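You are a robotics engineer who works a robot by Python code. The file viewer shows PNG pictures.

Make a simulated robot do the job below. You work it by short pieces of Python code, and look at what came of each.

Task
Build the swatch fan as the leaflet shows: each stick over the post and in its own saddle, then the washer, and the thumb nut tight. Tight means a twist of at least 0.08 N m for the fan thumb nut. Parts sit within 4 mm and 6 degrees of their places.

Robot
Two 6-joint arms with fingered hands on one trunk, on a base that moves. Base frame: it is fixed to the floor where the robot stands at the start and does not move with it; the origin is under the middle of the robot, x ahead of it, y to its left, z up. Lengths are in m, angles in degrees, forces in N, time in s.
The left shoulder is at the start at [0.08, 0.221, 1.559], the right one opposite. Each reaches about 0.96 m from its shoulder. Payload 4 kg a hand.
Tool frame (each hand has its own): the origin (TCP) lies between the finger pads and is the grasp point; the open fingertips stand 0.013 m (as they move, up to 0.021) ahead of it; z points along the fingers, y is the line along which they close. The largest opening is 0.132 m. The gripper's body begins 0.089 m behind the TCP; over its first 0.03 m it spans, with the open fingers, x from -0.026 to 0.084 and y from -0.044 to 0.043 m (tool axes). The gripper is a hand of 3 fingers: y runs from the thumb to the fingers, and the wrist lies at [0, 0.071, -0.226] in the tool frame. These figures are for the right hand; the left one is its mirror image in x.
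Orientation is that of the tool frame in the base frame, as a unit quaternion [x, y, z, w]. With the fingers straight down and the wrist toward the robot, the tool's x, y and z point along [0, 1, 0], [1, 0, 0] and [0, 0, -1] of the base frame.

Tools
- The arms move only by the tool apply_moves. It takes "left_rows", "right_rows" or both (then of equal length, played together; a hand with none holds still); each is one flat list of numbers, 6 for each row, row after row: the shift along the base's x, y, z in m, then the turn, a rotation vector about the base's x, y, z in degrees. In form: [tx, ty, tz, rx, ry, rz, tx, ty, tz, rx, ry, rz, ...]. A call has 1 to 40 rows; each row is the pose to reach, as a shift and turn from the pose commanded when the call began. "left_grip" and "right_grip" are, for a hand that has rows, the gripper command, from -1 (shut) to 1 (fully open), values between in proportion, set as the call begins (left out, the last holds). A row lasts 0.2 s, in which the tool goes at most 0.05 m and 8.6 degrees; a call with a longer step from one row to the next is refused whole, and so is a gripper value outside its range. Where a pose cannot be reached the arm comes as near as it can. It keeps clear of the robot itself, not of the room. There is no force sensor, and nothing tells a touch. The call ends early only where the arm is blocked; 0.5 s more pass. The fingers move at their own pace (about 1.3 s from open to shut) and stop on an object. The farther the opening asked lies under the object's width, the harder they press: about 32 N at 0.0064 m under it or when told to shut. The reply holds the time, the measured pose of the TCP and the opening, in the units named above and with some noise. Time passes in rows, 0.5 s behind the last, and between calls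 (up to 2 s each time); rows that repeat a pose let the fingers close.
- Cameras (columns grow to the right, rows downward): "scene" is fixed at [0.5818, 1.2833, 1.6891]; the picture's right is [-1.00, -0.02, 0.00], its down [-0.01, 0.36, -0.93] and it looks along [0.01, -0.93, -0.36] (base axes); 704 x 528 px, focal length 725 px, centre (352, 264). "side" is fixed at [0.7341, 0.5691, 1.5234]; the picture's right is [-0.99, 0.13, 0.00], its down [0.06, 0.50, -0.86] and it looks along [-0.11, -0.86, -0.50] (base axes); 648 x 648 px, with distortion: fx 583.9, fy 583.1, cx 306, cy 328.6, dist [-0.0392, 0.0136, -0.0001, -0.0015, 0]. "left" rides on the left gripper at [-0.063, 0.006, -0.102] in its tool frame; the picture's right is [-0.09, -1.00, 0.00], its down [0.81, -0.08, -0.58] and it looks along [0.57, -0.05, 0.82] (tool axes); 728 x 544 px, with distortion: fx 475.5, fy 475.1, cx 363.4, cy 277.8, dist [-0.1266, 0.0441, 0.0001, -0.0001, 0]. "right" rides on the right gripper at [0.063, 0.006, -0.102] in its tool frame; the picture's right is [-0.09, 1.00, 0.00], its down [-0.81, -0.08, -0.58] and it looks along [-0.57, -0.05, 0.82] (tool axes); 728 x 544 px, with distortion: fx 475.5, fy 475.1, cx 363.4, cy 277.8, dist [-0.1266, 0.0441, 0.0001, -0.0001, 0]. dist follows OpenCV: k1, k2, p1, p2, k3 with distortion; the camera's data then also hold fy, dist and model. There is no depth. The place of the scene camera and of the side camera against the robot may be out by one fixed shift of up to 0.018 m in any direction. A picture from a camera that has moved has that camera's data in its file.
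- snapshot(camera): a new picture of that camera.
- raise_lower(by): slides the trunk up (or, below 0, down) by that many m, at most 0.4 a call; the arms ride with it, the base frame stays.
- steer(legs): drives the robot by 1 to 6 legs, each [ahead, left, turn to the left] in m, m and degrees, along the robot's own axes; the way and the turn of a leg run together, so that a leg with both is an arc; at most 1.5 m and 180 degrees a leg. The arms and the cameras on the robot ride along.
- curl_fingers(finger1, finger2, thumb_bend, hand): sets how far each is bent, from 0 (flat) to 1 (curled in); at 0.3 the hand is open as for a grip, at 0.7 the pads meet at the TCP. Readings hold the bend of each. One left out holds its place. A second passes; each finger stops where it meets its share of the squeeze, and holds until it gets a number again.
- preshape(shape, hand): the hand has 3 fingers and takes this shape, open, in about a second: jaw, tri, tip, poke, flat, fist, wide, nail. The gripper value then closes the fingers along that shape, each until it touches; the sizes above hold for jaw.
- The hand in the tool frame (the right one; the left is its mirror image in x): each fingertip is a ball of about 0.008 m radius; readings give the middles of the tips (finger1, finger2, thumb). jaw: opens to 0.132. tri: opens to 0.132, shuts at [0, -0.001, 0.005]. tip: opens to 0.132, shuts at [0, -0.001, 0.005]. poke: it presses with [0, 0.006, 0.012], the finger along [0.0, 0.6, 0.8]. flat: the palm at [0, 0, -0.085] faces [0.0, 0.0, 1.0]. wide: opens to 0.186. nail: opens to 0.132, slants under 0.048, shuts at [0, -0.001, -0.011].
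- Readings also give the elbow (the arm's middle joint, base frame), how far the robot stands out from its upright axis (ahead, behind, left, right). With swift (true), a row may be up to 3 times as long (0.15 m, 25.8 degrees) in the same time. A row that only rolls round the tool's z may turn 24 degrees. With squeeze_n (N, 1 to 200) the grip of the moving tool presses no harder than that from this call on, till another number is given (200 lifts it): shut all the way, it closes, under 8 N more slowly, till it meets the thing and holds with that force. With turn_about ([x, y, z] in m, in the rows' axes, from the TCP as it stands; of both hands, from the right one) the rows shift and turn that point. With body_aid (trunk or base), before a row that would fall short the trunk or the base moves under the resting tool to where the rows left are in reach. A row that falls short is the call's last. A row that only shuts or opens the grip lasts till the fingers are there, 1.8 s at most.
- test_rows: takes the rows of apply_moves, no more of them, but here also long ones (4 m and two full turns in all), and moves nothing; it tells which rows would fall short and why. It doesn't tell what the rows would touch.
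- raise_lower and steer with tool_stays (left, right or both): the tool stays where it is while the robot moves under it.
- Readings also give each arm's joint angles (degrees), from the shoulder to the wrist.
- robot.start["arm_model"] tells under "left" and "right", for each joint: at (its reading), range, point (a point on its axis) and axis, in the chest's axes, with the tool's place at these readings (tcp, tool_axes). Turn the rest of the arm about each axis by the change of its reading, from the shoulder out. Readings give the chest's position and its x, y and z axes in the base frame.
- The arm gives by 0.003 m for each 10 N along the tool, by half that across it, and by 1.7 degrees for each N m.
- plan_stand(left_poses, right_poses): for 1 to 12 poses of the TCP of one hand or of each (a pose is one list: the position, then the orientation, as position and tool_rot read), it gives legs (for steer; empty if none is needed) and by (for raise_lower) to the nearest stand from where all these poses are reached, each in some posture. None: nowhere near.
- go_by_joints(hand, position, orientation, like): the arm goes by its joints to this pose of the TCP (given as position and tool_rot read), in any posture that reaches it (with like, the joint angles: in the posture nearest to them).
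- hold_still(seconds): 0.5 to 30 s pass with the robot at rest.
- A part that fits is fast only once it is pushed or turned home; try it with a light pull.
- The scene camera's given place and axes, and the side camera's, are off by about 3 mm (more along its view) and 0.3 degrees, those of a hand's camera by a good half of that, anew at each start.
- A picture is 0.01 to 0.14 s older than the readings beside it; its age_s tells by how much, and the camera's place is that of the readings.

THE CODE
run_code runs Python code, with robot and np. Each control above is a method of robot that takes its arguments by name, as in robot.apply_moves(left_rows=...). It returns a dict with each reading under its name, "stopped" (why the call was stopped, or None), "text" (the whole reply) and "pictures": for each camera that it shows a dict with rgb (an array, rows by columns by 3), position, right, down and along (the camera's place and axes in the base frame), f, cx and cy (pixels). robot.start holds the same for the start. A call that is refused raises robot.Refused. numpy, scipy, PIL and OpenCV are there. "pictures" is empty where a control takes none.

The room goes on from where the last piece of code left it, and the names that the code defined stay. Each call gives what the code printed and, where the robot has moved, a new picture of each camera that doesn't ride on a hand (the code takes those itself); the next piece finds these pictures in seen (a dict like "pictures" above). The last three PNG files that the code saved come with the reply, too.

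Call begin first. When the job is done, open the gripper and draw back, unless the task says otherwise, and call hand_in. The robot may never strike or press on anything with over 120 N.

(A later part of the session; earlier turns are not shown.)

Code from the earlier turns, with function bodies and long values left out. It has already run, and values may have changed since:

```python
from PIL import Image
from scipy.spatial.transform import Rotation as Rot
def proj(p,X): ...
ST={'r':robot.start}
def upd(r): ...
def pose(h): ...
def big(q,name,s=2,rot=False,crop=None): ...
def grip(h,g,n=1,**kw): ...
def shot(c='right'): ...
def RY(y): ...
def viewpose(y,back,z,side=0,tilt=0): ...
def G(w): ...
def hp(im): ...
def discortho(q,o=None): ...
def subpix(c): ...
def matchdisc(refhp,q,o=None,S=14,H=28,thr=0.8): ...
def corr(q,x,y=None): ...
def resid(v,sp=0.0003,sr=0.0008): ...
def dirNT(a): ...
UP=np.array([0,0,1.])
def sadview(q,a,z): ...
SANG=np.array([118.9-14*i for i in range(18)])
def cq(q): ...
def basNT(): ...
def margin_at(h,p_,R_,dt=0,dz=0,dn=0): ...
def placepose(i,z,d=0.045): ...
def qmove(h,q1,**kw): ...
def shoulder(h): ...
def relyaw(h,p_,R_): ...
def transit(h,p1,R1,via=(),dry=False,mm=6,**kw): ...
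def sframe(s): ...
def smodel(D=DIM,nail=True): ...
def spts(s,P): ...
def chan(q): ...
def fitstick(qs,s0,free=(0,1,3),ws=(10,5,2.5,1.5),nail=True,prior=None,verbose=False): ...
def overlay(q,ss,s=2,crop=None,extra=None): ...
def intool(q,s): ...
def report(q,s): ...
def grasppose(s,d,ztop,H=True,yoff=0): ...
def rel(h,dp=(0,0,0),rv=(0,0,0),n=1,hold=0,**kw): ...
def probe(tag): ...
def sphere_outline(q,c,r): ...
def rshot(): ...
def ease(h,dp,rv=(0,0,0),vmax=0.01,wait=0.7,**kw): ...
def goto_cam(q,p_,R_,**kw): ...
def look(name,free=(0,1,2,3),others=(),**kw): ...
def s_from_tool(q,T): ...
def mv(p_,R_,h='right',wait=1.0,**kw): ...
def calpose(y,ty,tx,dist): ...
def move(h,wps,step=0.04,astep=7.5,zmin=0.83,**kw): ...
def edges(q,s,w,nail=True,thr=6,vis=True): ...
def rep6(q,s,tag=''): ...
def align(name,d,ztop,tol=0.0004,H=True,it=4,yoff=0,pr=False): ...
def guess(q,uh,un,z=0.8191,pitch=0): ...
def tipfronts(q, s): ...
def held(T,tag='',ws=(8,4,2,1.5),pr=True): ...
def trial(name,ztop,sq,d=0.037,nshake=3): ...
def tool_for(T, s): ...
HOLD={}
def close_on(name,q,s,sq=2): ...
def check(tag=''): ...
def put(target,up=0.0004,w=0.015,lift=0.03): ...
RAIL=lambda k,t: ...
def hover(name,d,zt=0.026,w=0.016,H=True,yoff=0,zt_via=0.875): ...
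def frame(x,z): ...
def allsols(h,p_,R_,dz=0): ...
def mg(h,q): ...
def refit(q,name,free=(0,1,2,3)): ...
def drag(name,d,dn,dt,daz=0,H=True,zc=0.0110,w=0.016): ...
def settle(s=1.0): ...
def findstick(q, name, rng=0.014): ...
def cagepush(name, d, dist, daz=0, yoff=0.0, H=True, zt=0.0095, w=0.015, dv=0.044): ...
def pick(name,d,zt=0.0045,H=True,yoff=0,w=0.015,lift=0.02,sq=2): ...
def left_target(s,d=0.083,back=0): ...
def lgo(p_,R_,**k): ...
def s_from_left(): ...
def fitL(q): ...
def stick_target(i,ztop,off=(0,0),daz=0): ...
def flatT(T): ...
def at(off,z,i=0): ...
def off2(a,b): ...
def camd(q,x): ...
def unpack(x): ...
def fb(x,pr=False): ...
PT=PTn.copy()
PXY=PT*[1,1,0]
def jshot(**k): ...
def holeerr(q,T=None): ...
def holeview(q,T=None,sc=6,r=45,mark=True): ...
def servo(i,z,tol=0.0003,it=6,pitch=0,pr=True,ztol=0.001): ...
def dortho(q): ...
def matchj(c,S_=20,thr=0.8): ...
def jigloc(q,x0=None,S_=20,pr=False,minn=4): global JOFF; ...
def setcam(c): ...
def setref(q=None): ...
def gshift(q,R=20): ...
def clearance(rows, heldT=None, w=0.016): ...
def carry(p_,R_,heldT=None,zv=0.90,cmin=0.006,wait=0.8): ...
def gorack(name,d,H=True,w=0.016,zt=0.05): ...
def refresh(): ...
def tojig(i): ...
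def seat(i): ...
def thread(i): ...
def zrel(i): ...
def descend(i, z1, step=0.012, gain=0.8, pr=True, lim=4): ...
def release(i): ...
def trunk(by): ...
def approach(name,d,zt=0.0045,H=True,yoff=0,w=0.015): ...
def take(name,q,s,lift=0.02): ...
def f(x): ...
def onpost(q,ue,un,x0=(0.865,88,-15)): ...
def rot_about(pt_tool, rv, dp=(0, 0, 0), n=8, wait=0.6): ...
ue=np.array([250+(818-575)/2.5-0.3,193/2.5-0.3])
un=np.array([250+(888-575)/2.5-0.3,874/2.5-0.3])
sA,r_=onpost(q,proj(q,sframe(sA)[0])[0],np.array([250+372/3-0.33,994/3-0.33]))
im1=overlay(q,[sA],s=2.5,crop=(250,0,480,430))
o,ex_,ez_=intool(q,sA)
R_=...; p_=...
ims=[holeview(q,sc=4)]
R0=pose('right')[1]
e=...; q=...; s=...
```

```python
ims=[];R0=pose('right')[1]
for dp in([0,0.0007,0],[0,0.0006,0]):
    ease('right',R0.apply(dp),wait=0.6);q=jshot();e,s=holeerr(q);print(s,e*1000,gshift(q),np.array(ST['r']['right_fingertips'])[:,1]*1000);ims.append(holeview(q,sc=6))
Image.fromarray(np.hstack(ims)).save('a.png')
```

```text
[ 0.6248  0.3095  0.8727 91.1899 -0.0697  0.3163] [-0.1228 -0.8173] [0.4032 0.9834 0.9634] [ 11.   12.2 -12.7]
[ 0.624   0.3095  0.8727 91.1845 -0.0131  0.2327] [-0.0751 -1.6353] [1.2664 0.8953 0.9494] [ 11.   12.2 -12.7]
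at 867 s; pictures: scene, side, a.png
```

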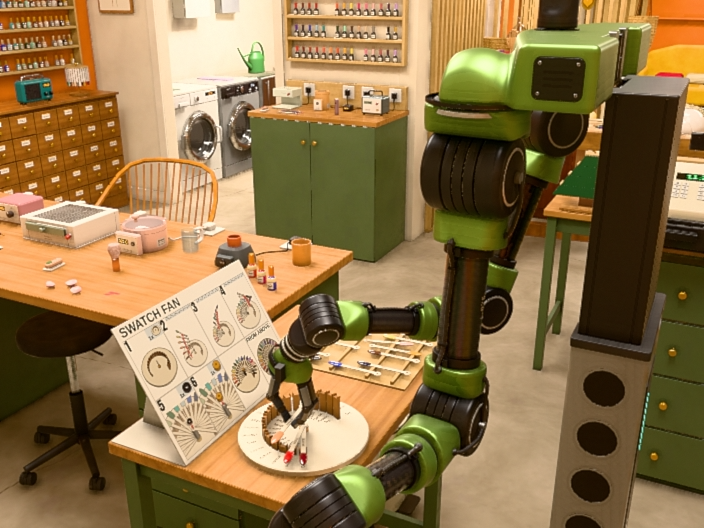

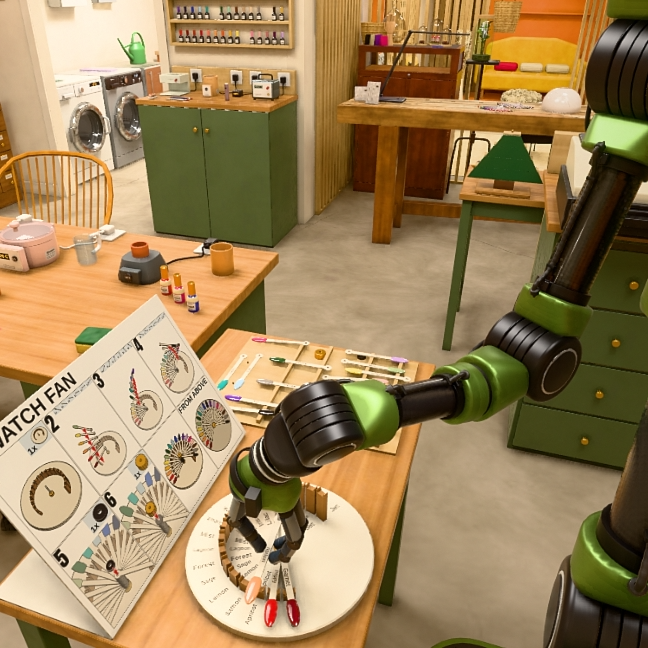

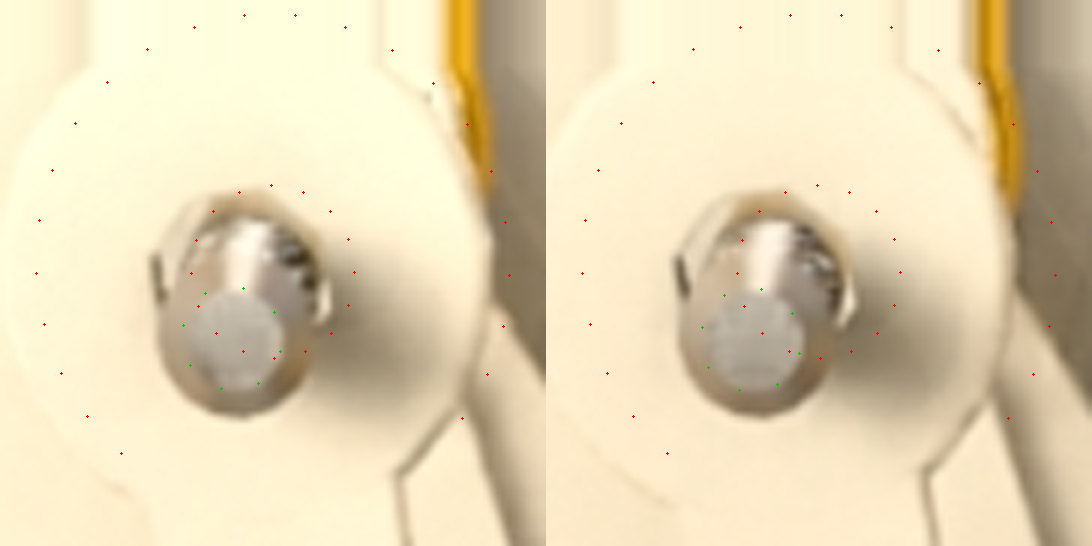

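```python
ims=[];R0=pose('right')[1]
for dp in([0,0.0007,0],[0,0.0007,0]):
    ease('right',R0.apply(dp),wait=0.6);q=jshot();e,s=holeerr(q);print(s,e*1000,gshift(q),np.array(ST['r']['right_fingertips'])[:,1]*1000);ims.append(holeview(q,sc=6))
Image.fromarray(np.hstack(ims)).save('a.png')
Image.fromarray(overlay(q,[s],s=3,crop=(250,60,480,430))).save('b.png')
```

```text
[ 0.6231  0.3095  0.8729 91.1842 -0.0051  0.2566] [-0.0454 -2.4546] [1.9682 0.6117 0.9132] [ 11.   12.2 -12.7]
[ 0.6223  0.3096  0.8723 91.1921 -0.0557  0.2896] [ 0.0308 -3.2802] [2.6765 0.0227 0.9282] [ 10.2  12.2 -12.7]
at 870 s; pictures: scene, side, a.png, b.png
```

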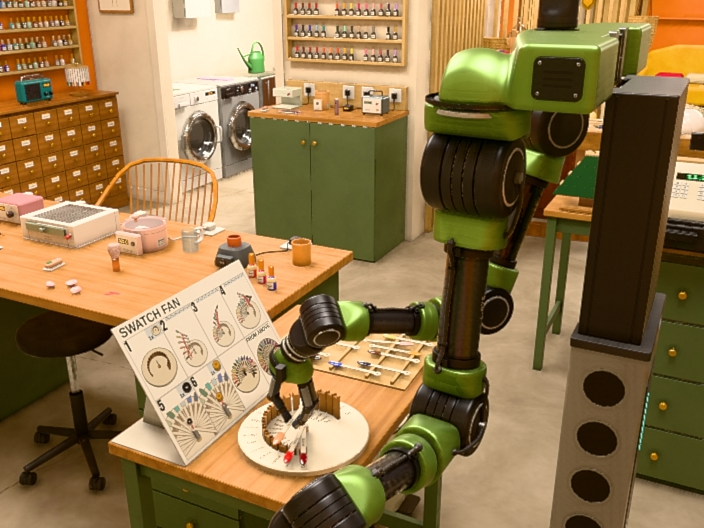

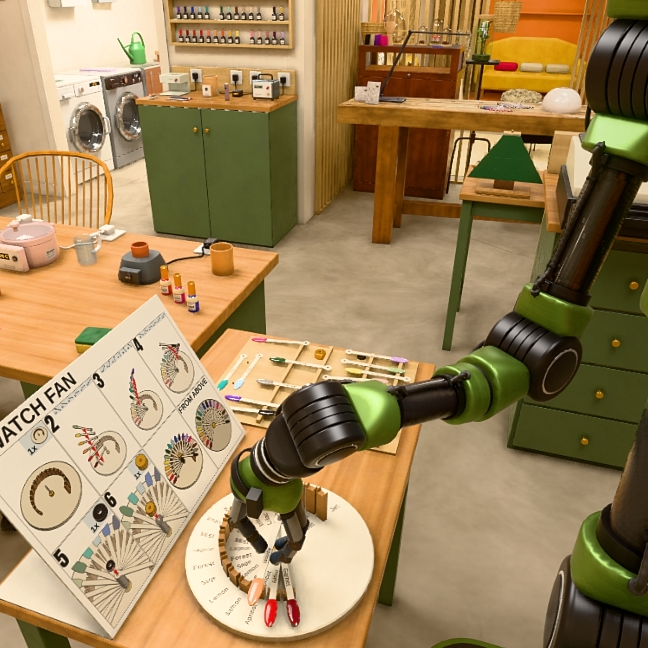

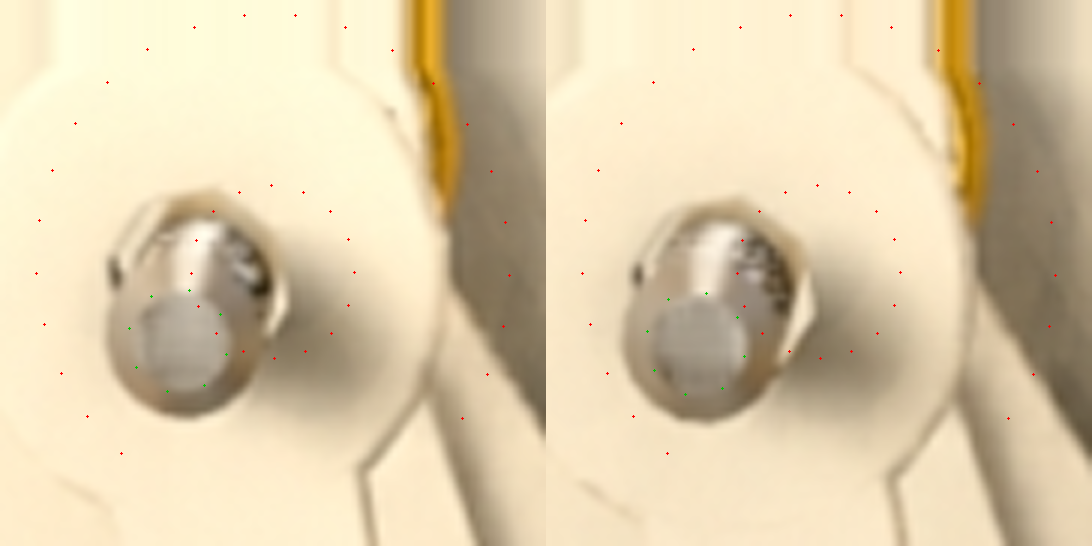

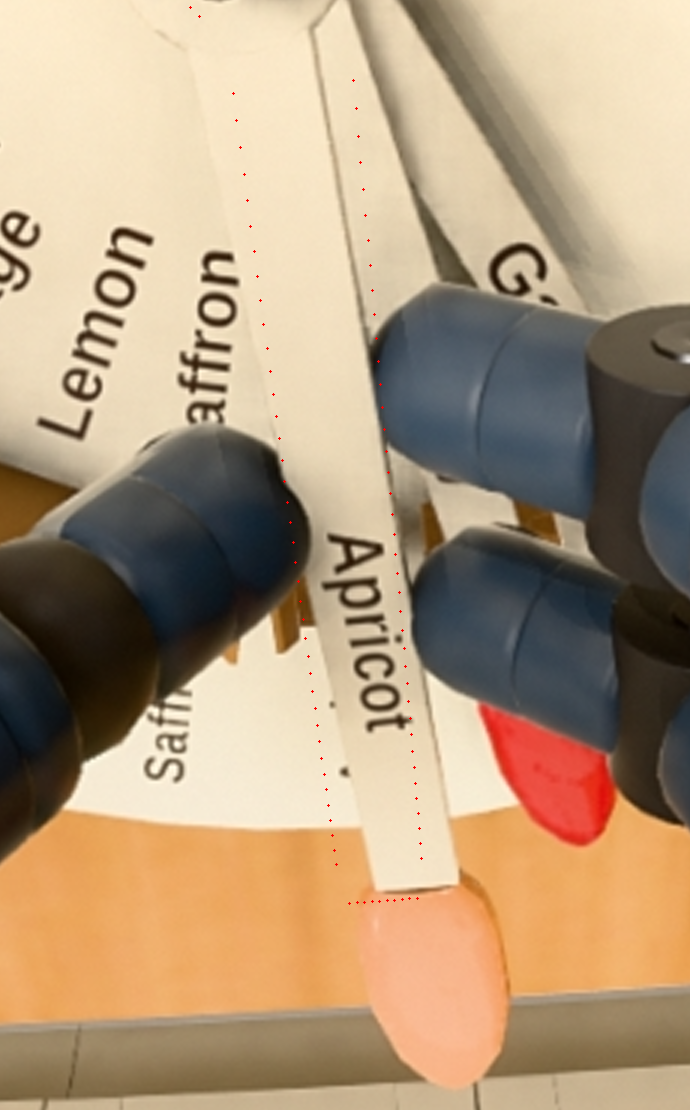

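```python
o=HOLD['T'][0].copy();o[1]+=-0.00315;o[0]+=-0.0001;o[2]-=0.001
a=np.radians(4.1);HOLD['T']=(o,np.array([-np.cos(a),np.sin(a),0.02]),np.array([0,0,-1.]))
q=jshot();e,s=holeerr(q);print(s,e*1000);setref(q)
im0=overlay(q,[s],s=2.5,crop=(250,0,480,430))
rot_about(HOLD['T'][0],np.array([0,0,SANG[2]-s[3]]))
q=jshot();e,s=holeerr(q);print(s,e*1000,gshift(q))
try:
    q,ims=descend(2,s[2]-0.009,step=0.003,gain=0.6,lim=3)
except RuntimeError as ex__: print(ex__)
q=jshot();e,s=holeerr(q)
Image.fromarray(np.hstack([im0,overlay(q,[s],s=2.5,crop=(250,0,480,430))])).save('b.png')
Image.fromarray(np.hstack(ims[-4:])).save('a.png')
```

```text
[ 0.6255  0.3097  0.8732 95.2199 -1.3107  0.2845] [ 0.123  -0.1078]
[ 0.6254  0.3096  0.8734 90.8685 -1.4152  0.263 ] [ 0.0367 -0.1683] [ 0.0896 -0.1419  0.9868]
   z 0.8713 (0.9) err [0.45 0.19] daz -0.0 shift [-0.5 -0.6  0.9] n 18
   z 0.8678 (-0.1) err [-0.53  0.33] daz -0.0 shift [-0.3 -1.4  0.8] n 18
   z 0.8642 (-0.2) err [-0.07 -0.04] daz 0.0 shift [ -2.8 -13.4   0.7] n 17
stick moved in grip
at 876 s; pictures: scene, side, err.png, b.png, a.png
```

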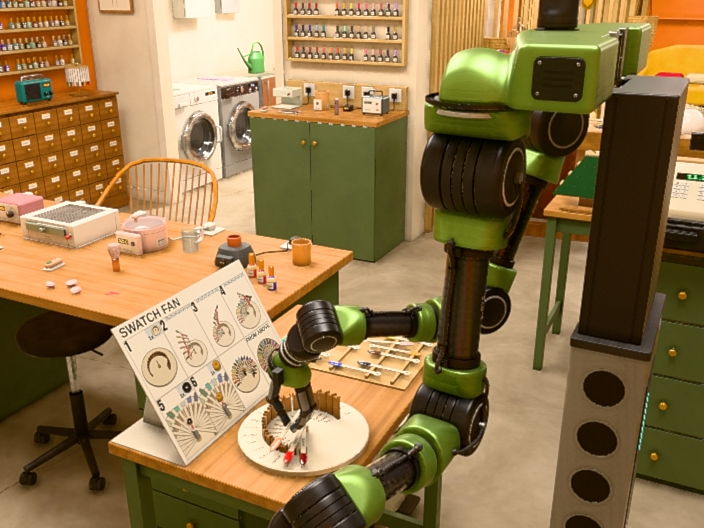

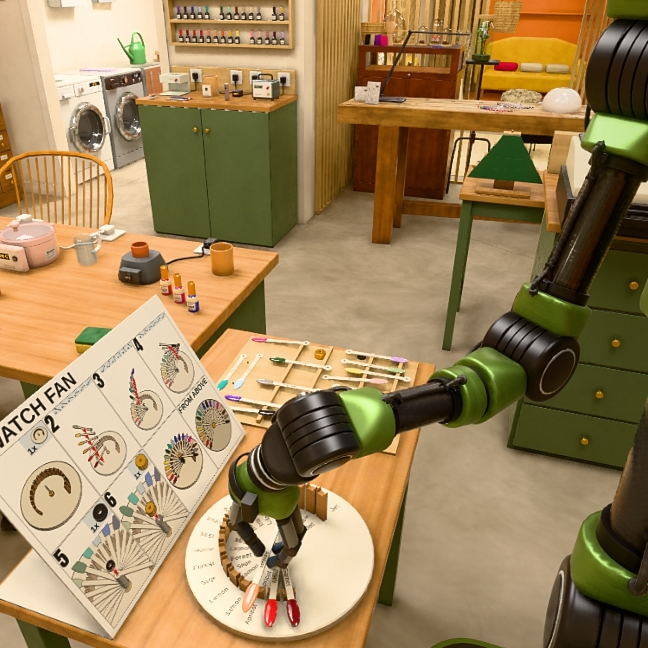

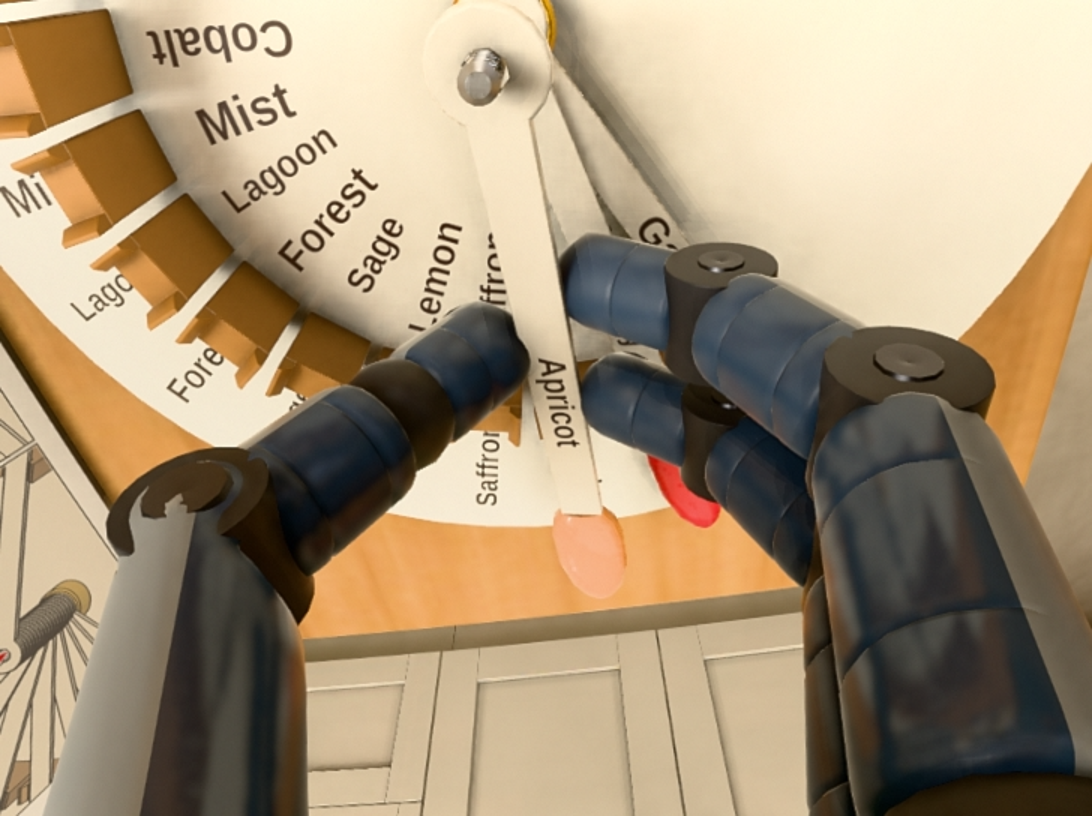

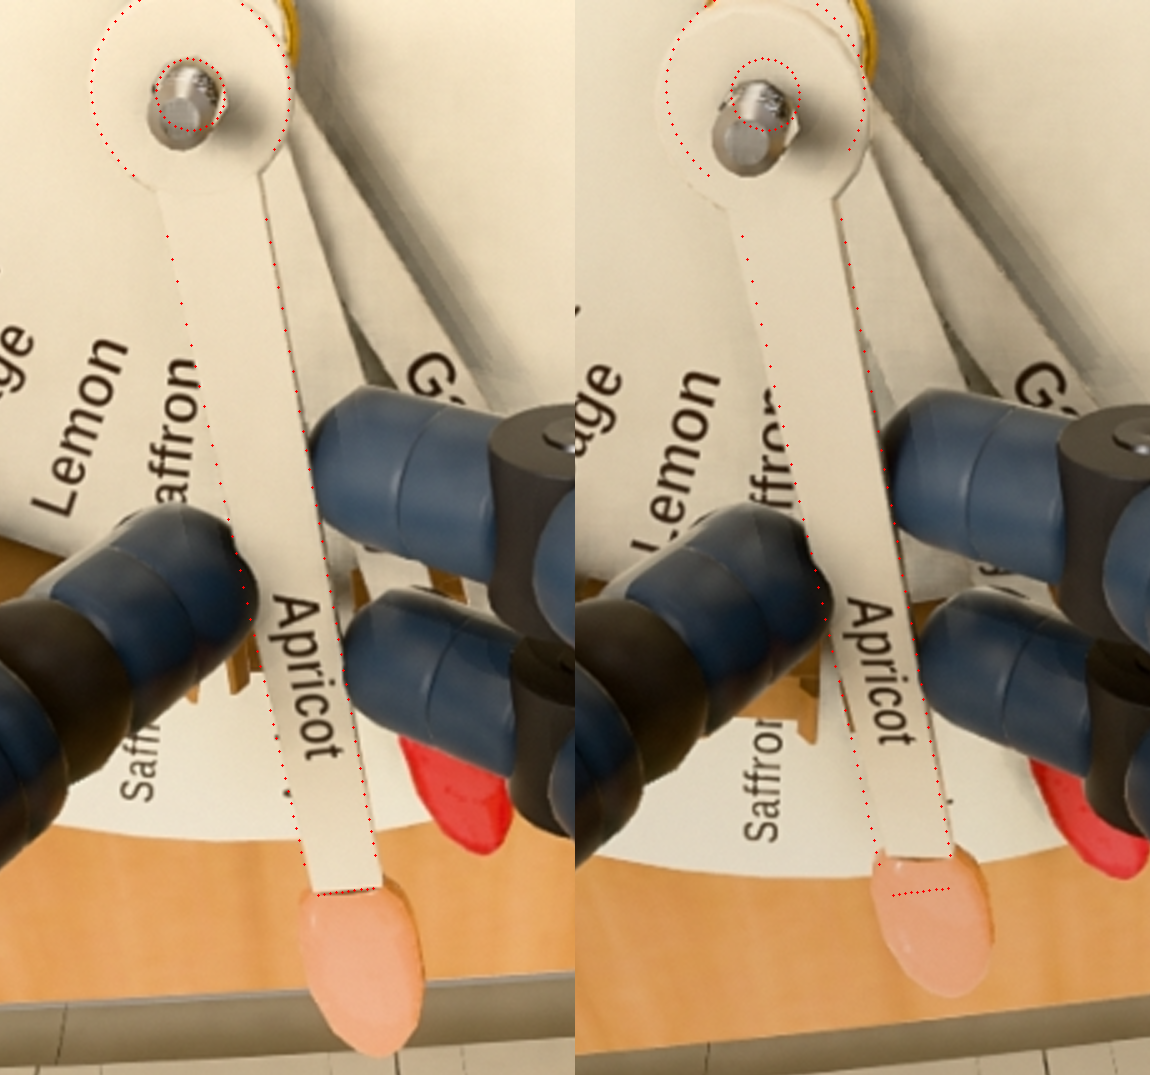

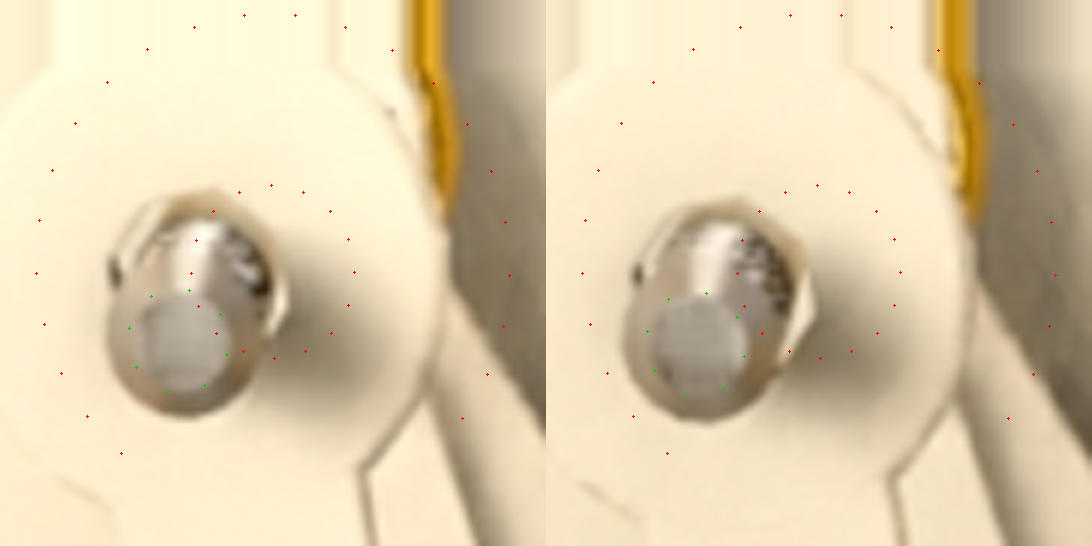

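```python
for w_ in(0.010,0.017):
    grip('right',G(w_),n=3)
settle(0.8)
q=jshot(pr=True);qH=q
Image.fromarray(overlay(q,[stick_target(2,0.8335)],s=2.5,crop=(250,0,480,430))).save('a.png')
qs=shot('side');big(qs,'b.png',s=7,crop=(210,490,340,640))
```

```text
jig n 18 e 0.05 [ 0.3 -1.4  0.9] [ 0.04  0.05 -0.05]
at 879 s; pictures: scene, side, a.png, b.png
```

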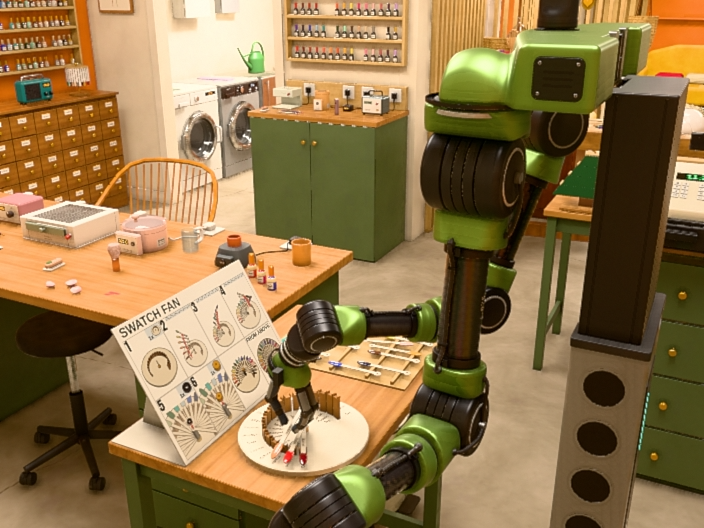

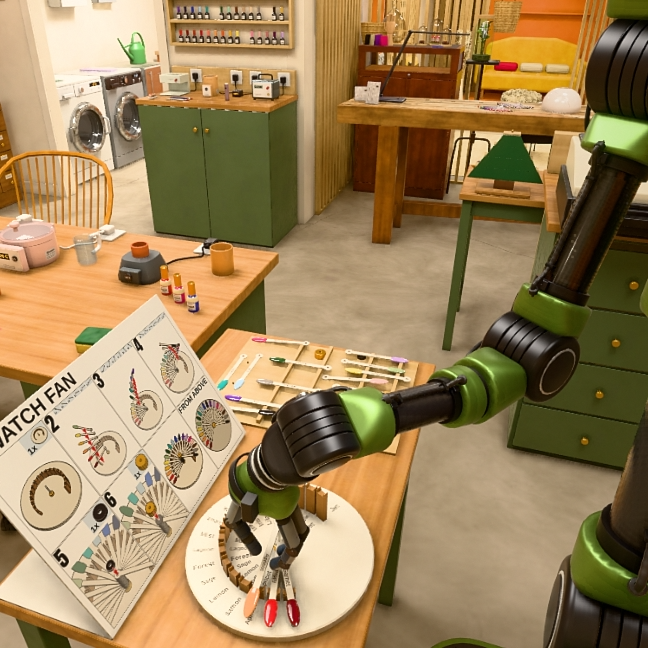

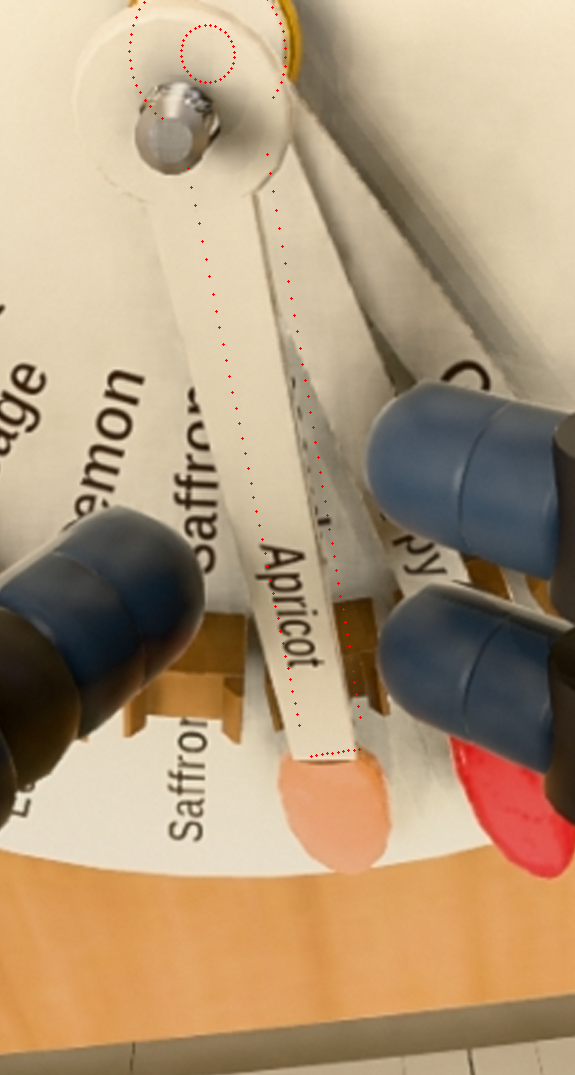

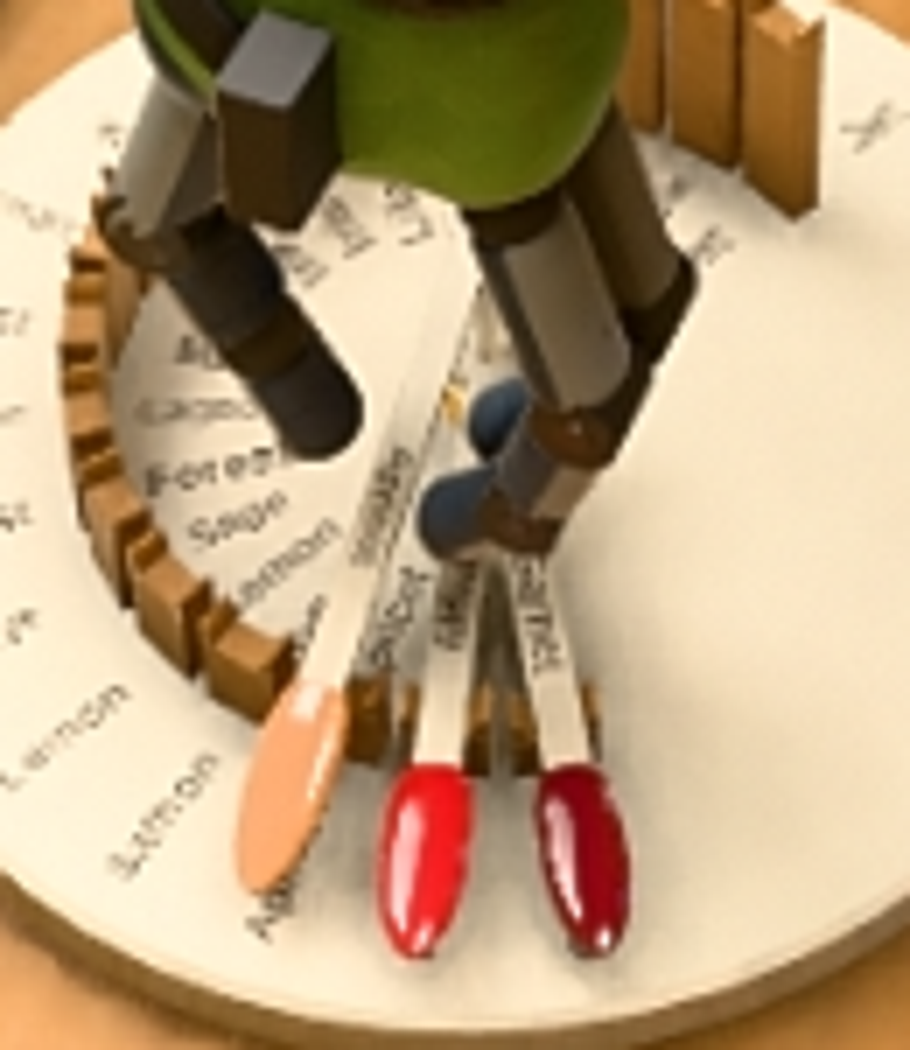

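```python
sH,r_=onpost(qH,np.array([250+184/2.5-0.3,106/2.5-0.3]),np.array([250+324/2.5-0.3,759/2.5-0.3]));print(sH,r_)
ease('right',(0,0,0.05),vmax=0.02,wait=0)
grip('right',G(0.002),n=3,squeeze_n=5);settle(0.5)
tips=np.array(ST['r']['right_fingertips']);print(tips*1000)
Rs_=RY(SANG[2]);yo=0.0032
p_=PXY+UP*0.912-Rs_.apply([0,yo,0]);print(margin_at('right',p_,Rs_),margin_at('right',p_-UP*0.06,Rs_))
carry(p_,Rs_,zv=0.915)
q=jshot(pr=True);print((q['TR'].T@(PT-q['tp']))*1000)
Image.fromarray(overlay(q,[sH],s=1.5,extra=[PT])).save('a.png')
```

```text
[  0.6256   0.3096   0.8708  90.1454 -18.7525   0.    ] [-0.1329 -0.0601  0.     -0.    ]
[[ 12.6   4.4   5.5]
 [-11.4   5.2   4.9]
 [ -0.8  -5.    3.6]]
(np.float64(-11.628509205019498), array([ -45.2728,   23.7783,    0.    ,   78.1178,  -34.7762, -126.6285,  -60.7632])) (np.float64(-3.286285174557804), array([ -45.2945,   23.6825,    0.    ,   68.2601,  -31.3075, -118.2863,  -54.3162]))
carry z 0.935 turn -85 tilt 28 clear (0.0221, 23)
NOT MOVED margin -14.550968000337036
[[ -50.   15.    0.   94.  -31.  -85. -131.]
 [ -50.   16.    0.   94.  -34.  -88. -125.]
 [ -50.   17.    0.   93.  -36.  -91. -120.]
 [ -50.   17.    0.   93.  -38.  -94. -114.]
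 [ -51.   16.    0.   94.  -40.  -96. -108.]
 [ -51.   15.    0.   95.  -41.  -98. -101.]
 [ -51.   14.    0.   96.  -42. -100.  -94.]
 [ -50.   13.    0.   97.  -42. -102.  -87.]
 [ -50.   12.    0.   99.  -42. -103.  -81.]
 [ -50.   10.    0.  100.  -41. -105.  -74.]
 [ -49.    9.    0.  101.  -40. -107.  -67.]
 [ -49.    8.    0.  103.  -38. -108.  -60.]
 [ -48.    7.    0.  104.  -35. -109.  -54.]
 [ -47.    9.    0.  102.  -33. -114.  -50.]
 [ -46.   13.    0.   98.  -34. -119.  -54.]
 [ -46.   17.    0.   93.  -34. -123.  -57.]
 [ -46.   20.    0.   88.  -35. -127.  -61.]
 [ -45.   24.    0.   81.  -36. -130.  -63.]
 [ -45.   24.    0.   78.  -35. -127.  -61.]]
Traceback (most recent call last):
  File "code132", line 7, in <module>
    carry(p_,Rs_,zv=0.915)
    ~~~~~^^^^^^^^^^^^^^^^^
  File "code105", line 32, in carry
    move('right',wps,step=0.04,astep=8.0)
    ~~~~^^^^^^^^^^^^^^^^^^^^^^^^^^^^^^^^^
  File "code51", line 8, in move
    return _move0(h,wps,step=step,astep=astep,**kw)
  File "code7", line 25, in move
    print('NOT MOVED margin',w);print(np.round(qs));raise RuntimeError('margin')
                                                    ^^^^^^^^^^^^^^^^^^^^^^^^^^^^
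RuntimeError: margin
at 884 s; pictures: scene, side
```

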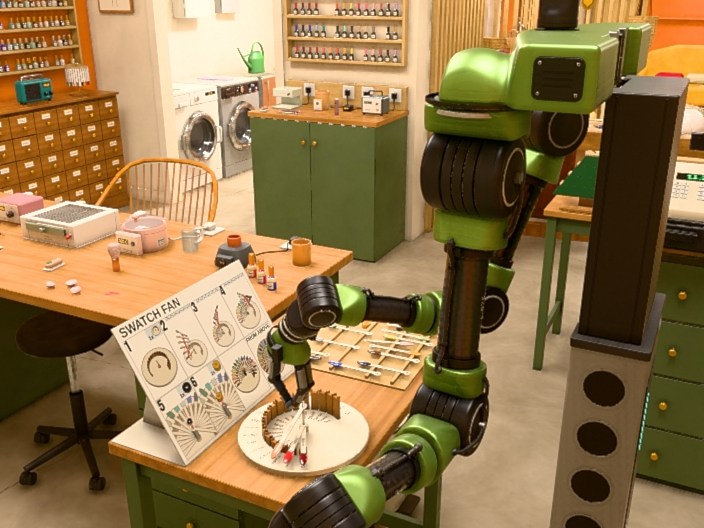

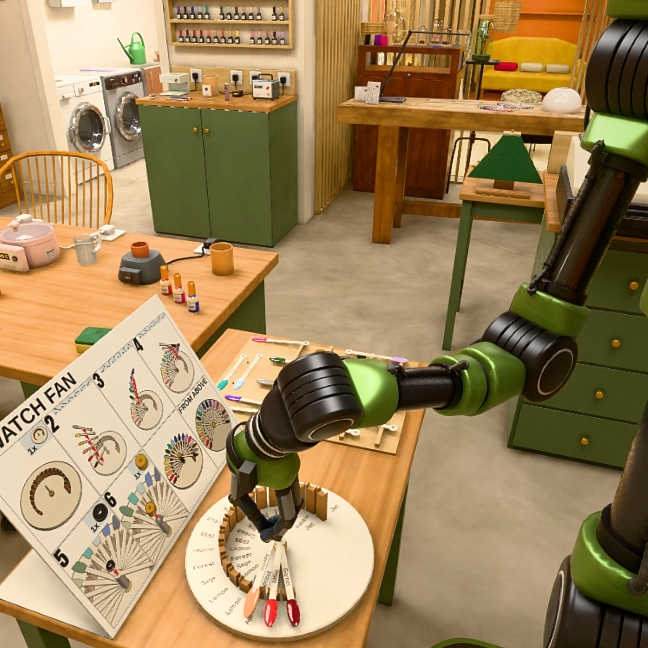

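```python
for dz in(0.08,0.10,0.12,0.14): print(dz,[round(margin_at('right',p_-UP*h_,Rs_,dz=dz)[0]) for h_ in(0,0.03,0.06)])
trunk(0.12)
for w_ in(0.012,0.005):
    grip('right',G(w_),n=4,squeeze_n=5);settle(0.5);print(w_,ST['r']['right_gripper_width'],np.array(ST['r']['right_fingertips']).ravel()*1000)
```

```text
0.08 [0, 5, 10]
0.1 [3, 8, 15]
0.12 [7, 13, 20]
0.14 [10, 17, -99]
chest [0.1753 0.2216 1.55  ] [0.6244 0.3576 0.9151] [ -50.5   14.5    0.    73.   -34.6  -65.8 -118. ]
0.012 0.0126 [ 12.1  14.4   5.1 -12.1  13.8   5.   -0.2 -14.9   4.3]
0.005 0.0038 [ 12.4  11.2   5.4 -11.8  11.4   5.9   0.1 -12.6   4.8]
at 894 s; pictures: scene, side
```

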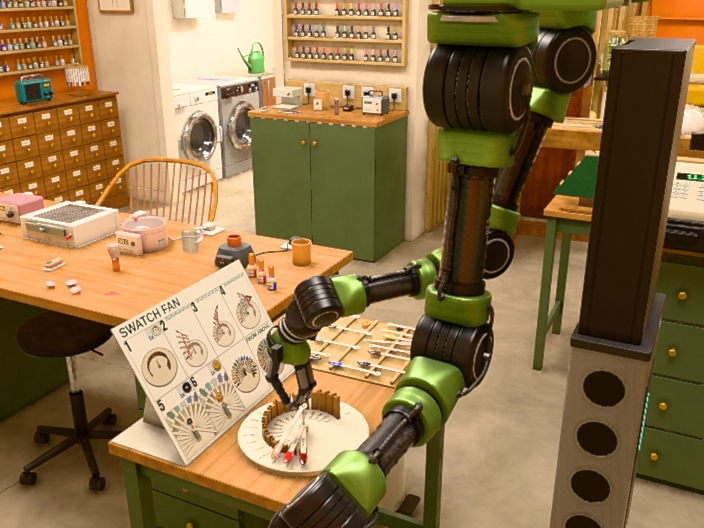

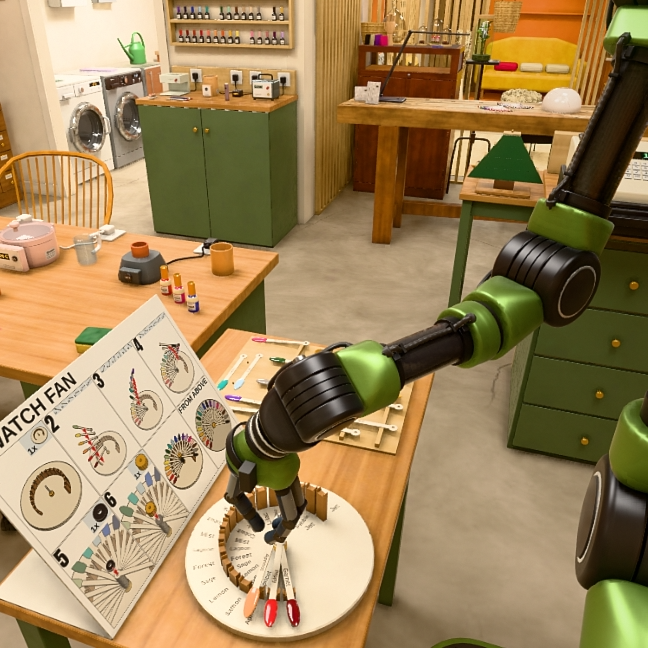

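```python
print({k:v for k,v in ST['r'].items() if 'bend' in k or 'curl' in k})
r=upd(robot.curl_fingers(finger1=0.7,finger2=0.7,thumb_bend=0.7,hand='right'));settle(0.5)
print(ST['r']['right_gripper_width'],np.array(ST['r']['right_fingertips']).ravel()*1000,{k:v for k,v in ST['r'].items() if 'bend' in k or 'curl' in k})
```

```text
{'left_bend': [0.64, 0.64, 0.64], 'right_bend': [0.68, 0.68, 0.69]}
0.0056 [ 12.7   7.9   5.8 -12.4   7.9   6.8   0.2  -9.6   3.9] {'left_bend': [0.64, 0.64, 0.64], 'right_bend': [0.7, 0.7, 0.7]}
at 895 s; pictures: scene, side
```

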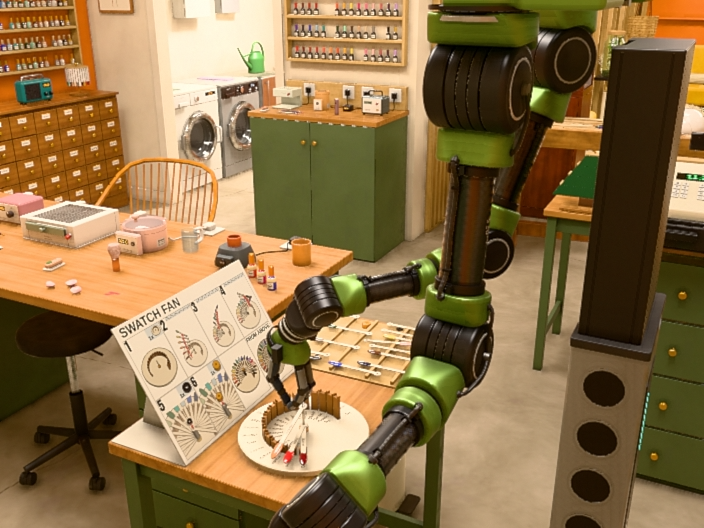

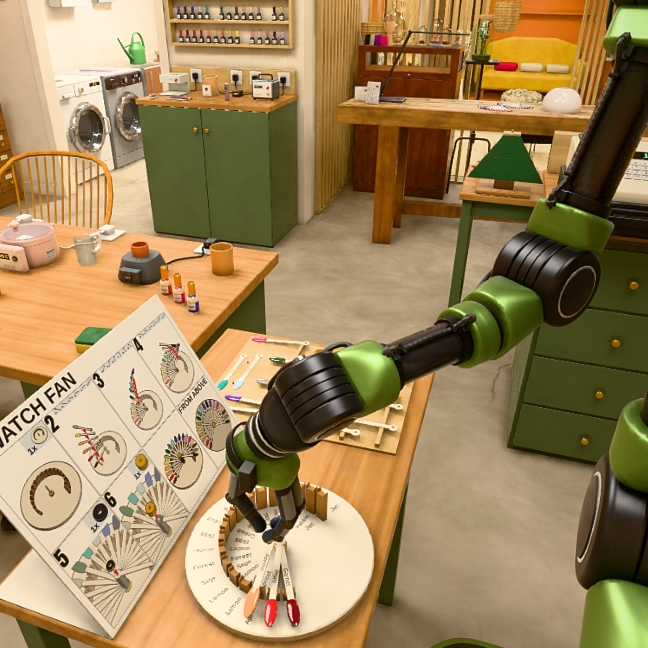

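```python
def rolled(R,a): # finger side (+y) up by a degrees
    return R*Rot.from_euler('x',-a,degrees=True)
Rs_=rolled(RY(SANG[2]),4);print(Rs_.apply([0,1,0]))
cpt=np.array([0,0.0028,0.010])
def ringpose(z): return PXY+UP*z-Rs_.apply(cpt)
p_=ringpose(0.902)
carry(p_,Rs_,zv=0.915)
q=jshot(pr=True);print((q['TR'].T@(PXY+UP*0.902-q['tp']))*1000)
Image.fromarray(overlay(q,[sH],s=1.5,extra=[PT])).save('a.png')
```

```text
[0.4232 0.9034 0.0698]
carry z 0.915 turn -85 tilt 0 clear (0.0132, 24)
jig n 19 e 0.06 [-1.8  1.3 -0.7] [-0.09 -0.02  0.02]
[-1.2831  2.4787 10.5532]
at 899 s; pictures: scene, side, a.png
```

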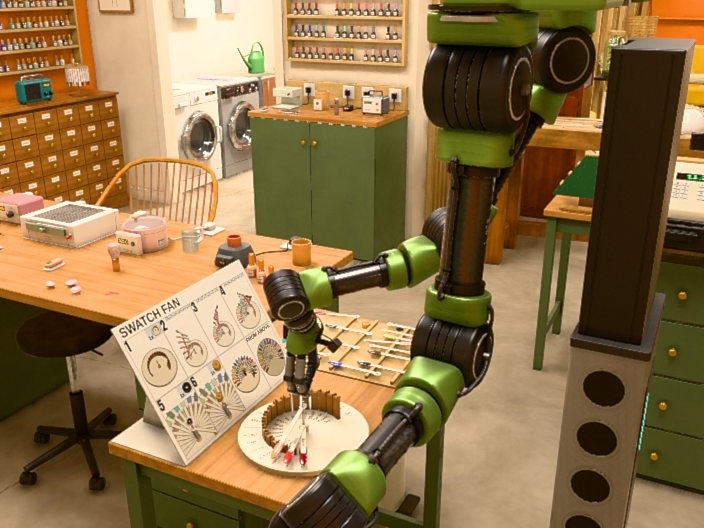

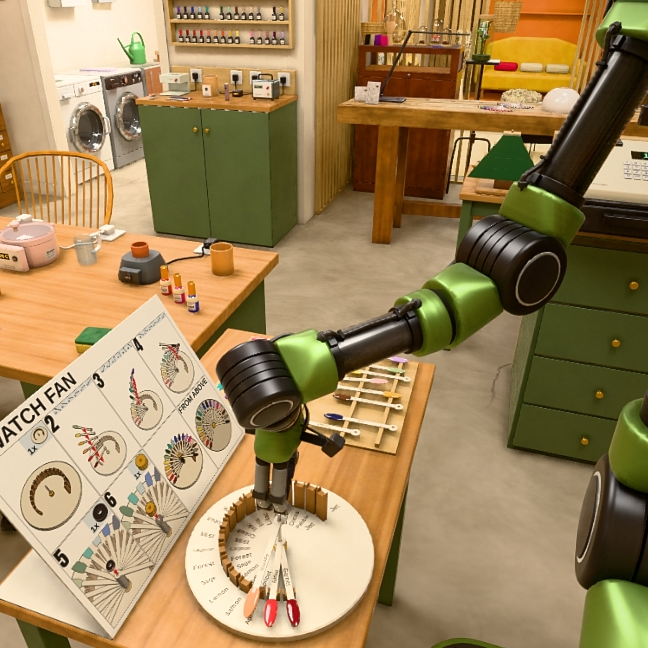

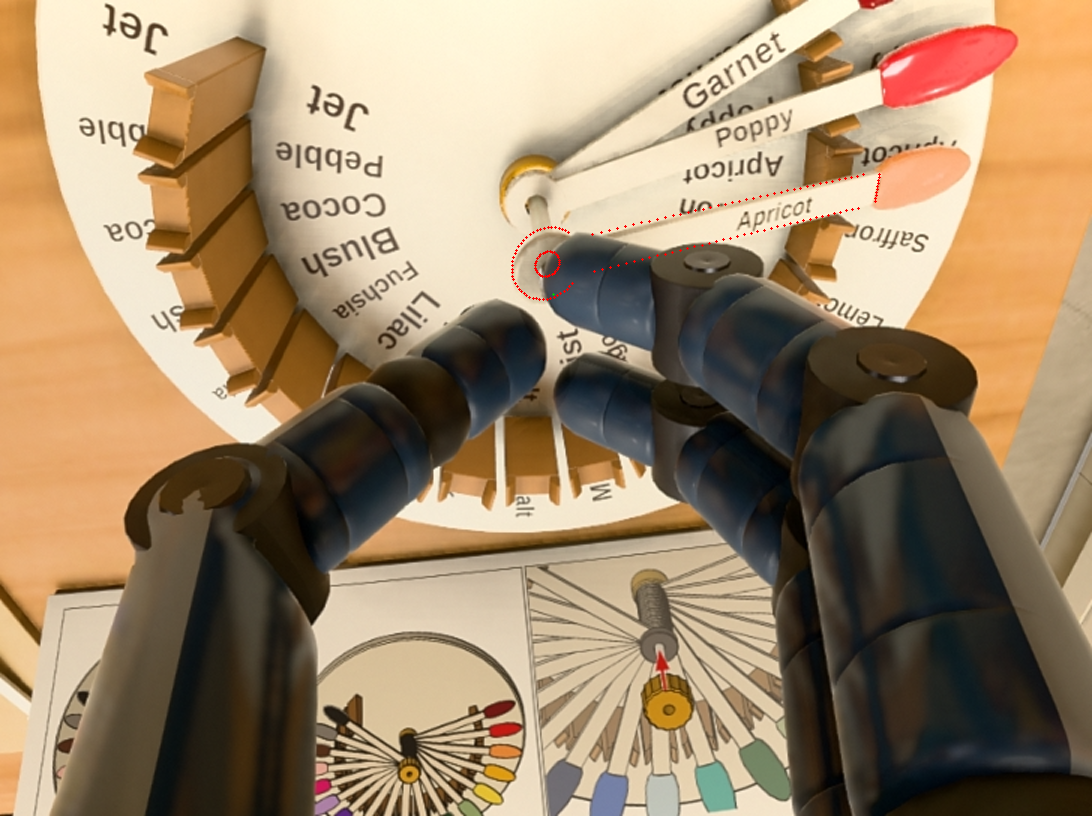

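```python
def ringstep(z,gain=1.0):
    q=jshot();c=q['tp']+q['TR']@cpt;d_=(PXY+UP*z-c);d_[:2]*=gain;ease('right',d_,wait=0.6)
    q=jshot();print(z,(q['TR'].T@(PXY+UP*z-q['tp'])*1000).round(1),(np.array(ST['r']['right_fingertips'])[:,1]*1000).round(1));return q
ims=[]
for z in(0.895,0.893,0.882,0.877,0.873):
    q=ringstep(z)
    if z<0.89: ims.append(overlay(q,[sH],s=3,crop=(320,110,680,270)))
Image.fromarray(np.vstack(ims)).save('a.png')
```

```text
0.895 [ 0.   2.7 10.5] [ 7.9  7.9 -9.6]
0.893 [-0.3  3.1  9.8] [ 7.9  7.9 -9.6]
0.882 [ 0.6  3.2 10.7] [ 7.9  7.9 -9.6]
0.877 [-0.8  2.6  9.6] [ 7.9  7.9 -9.6]
0.873 [ 0.6  2.4 10.4] [ 7.9  7.9 -9.6]
at 908 s; pictures: scene, side, a.png
```

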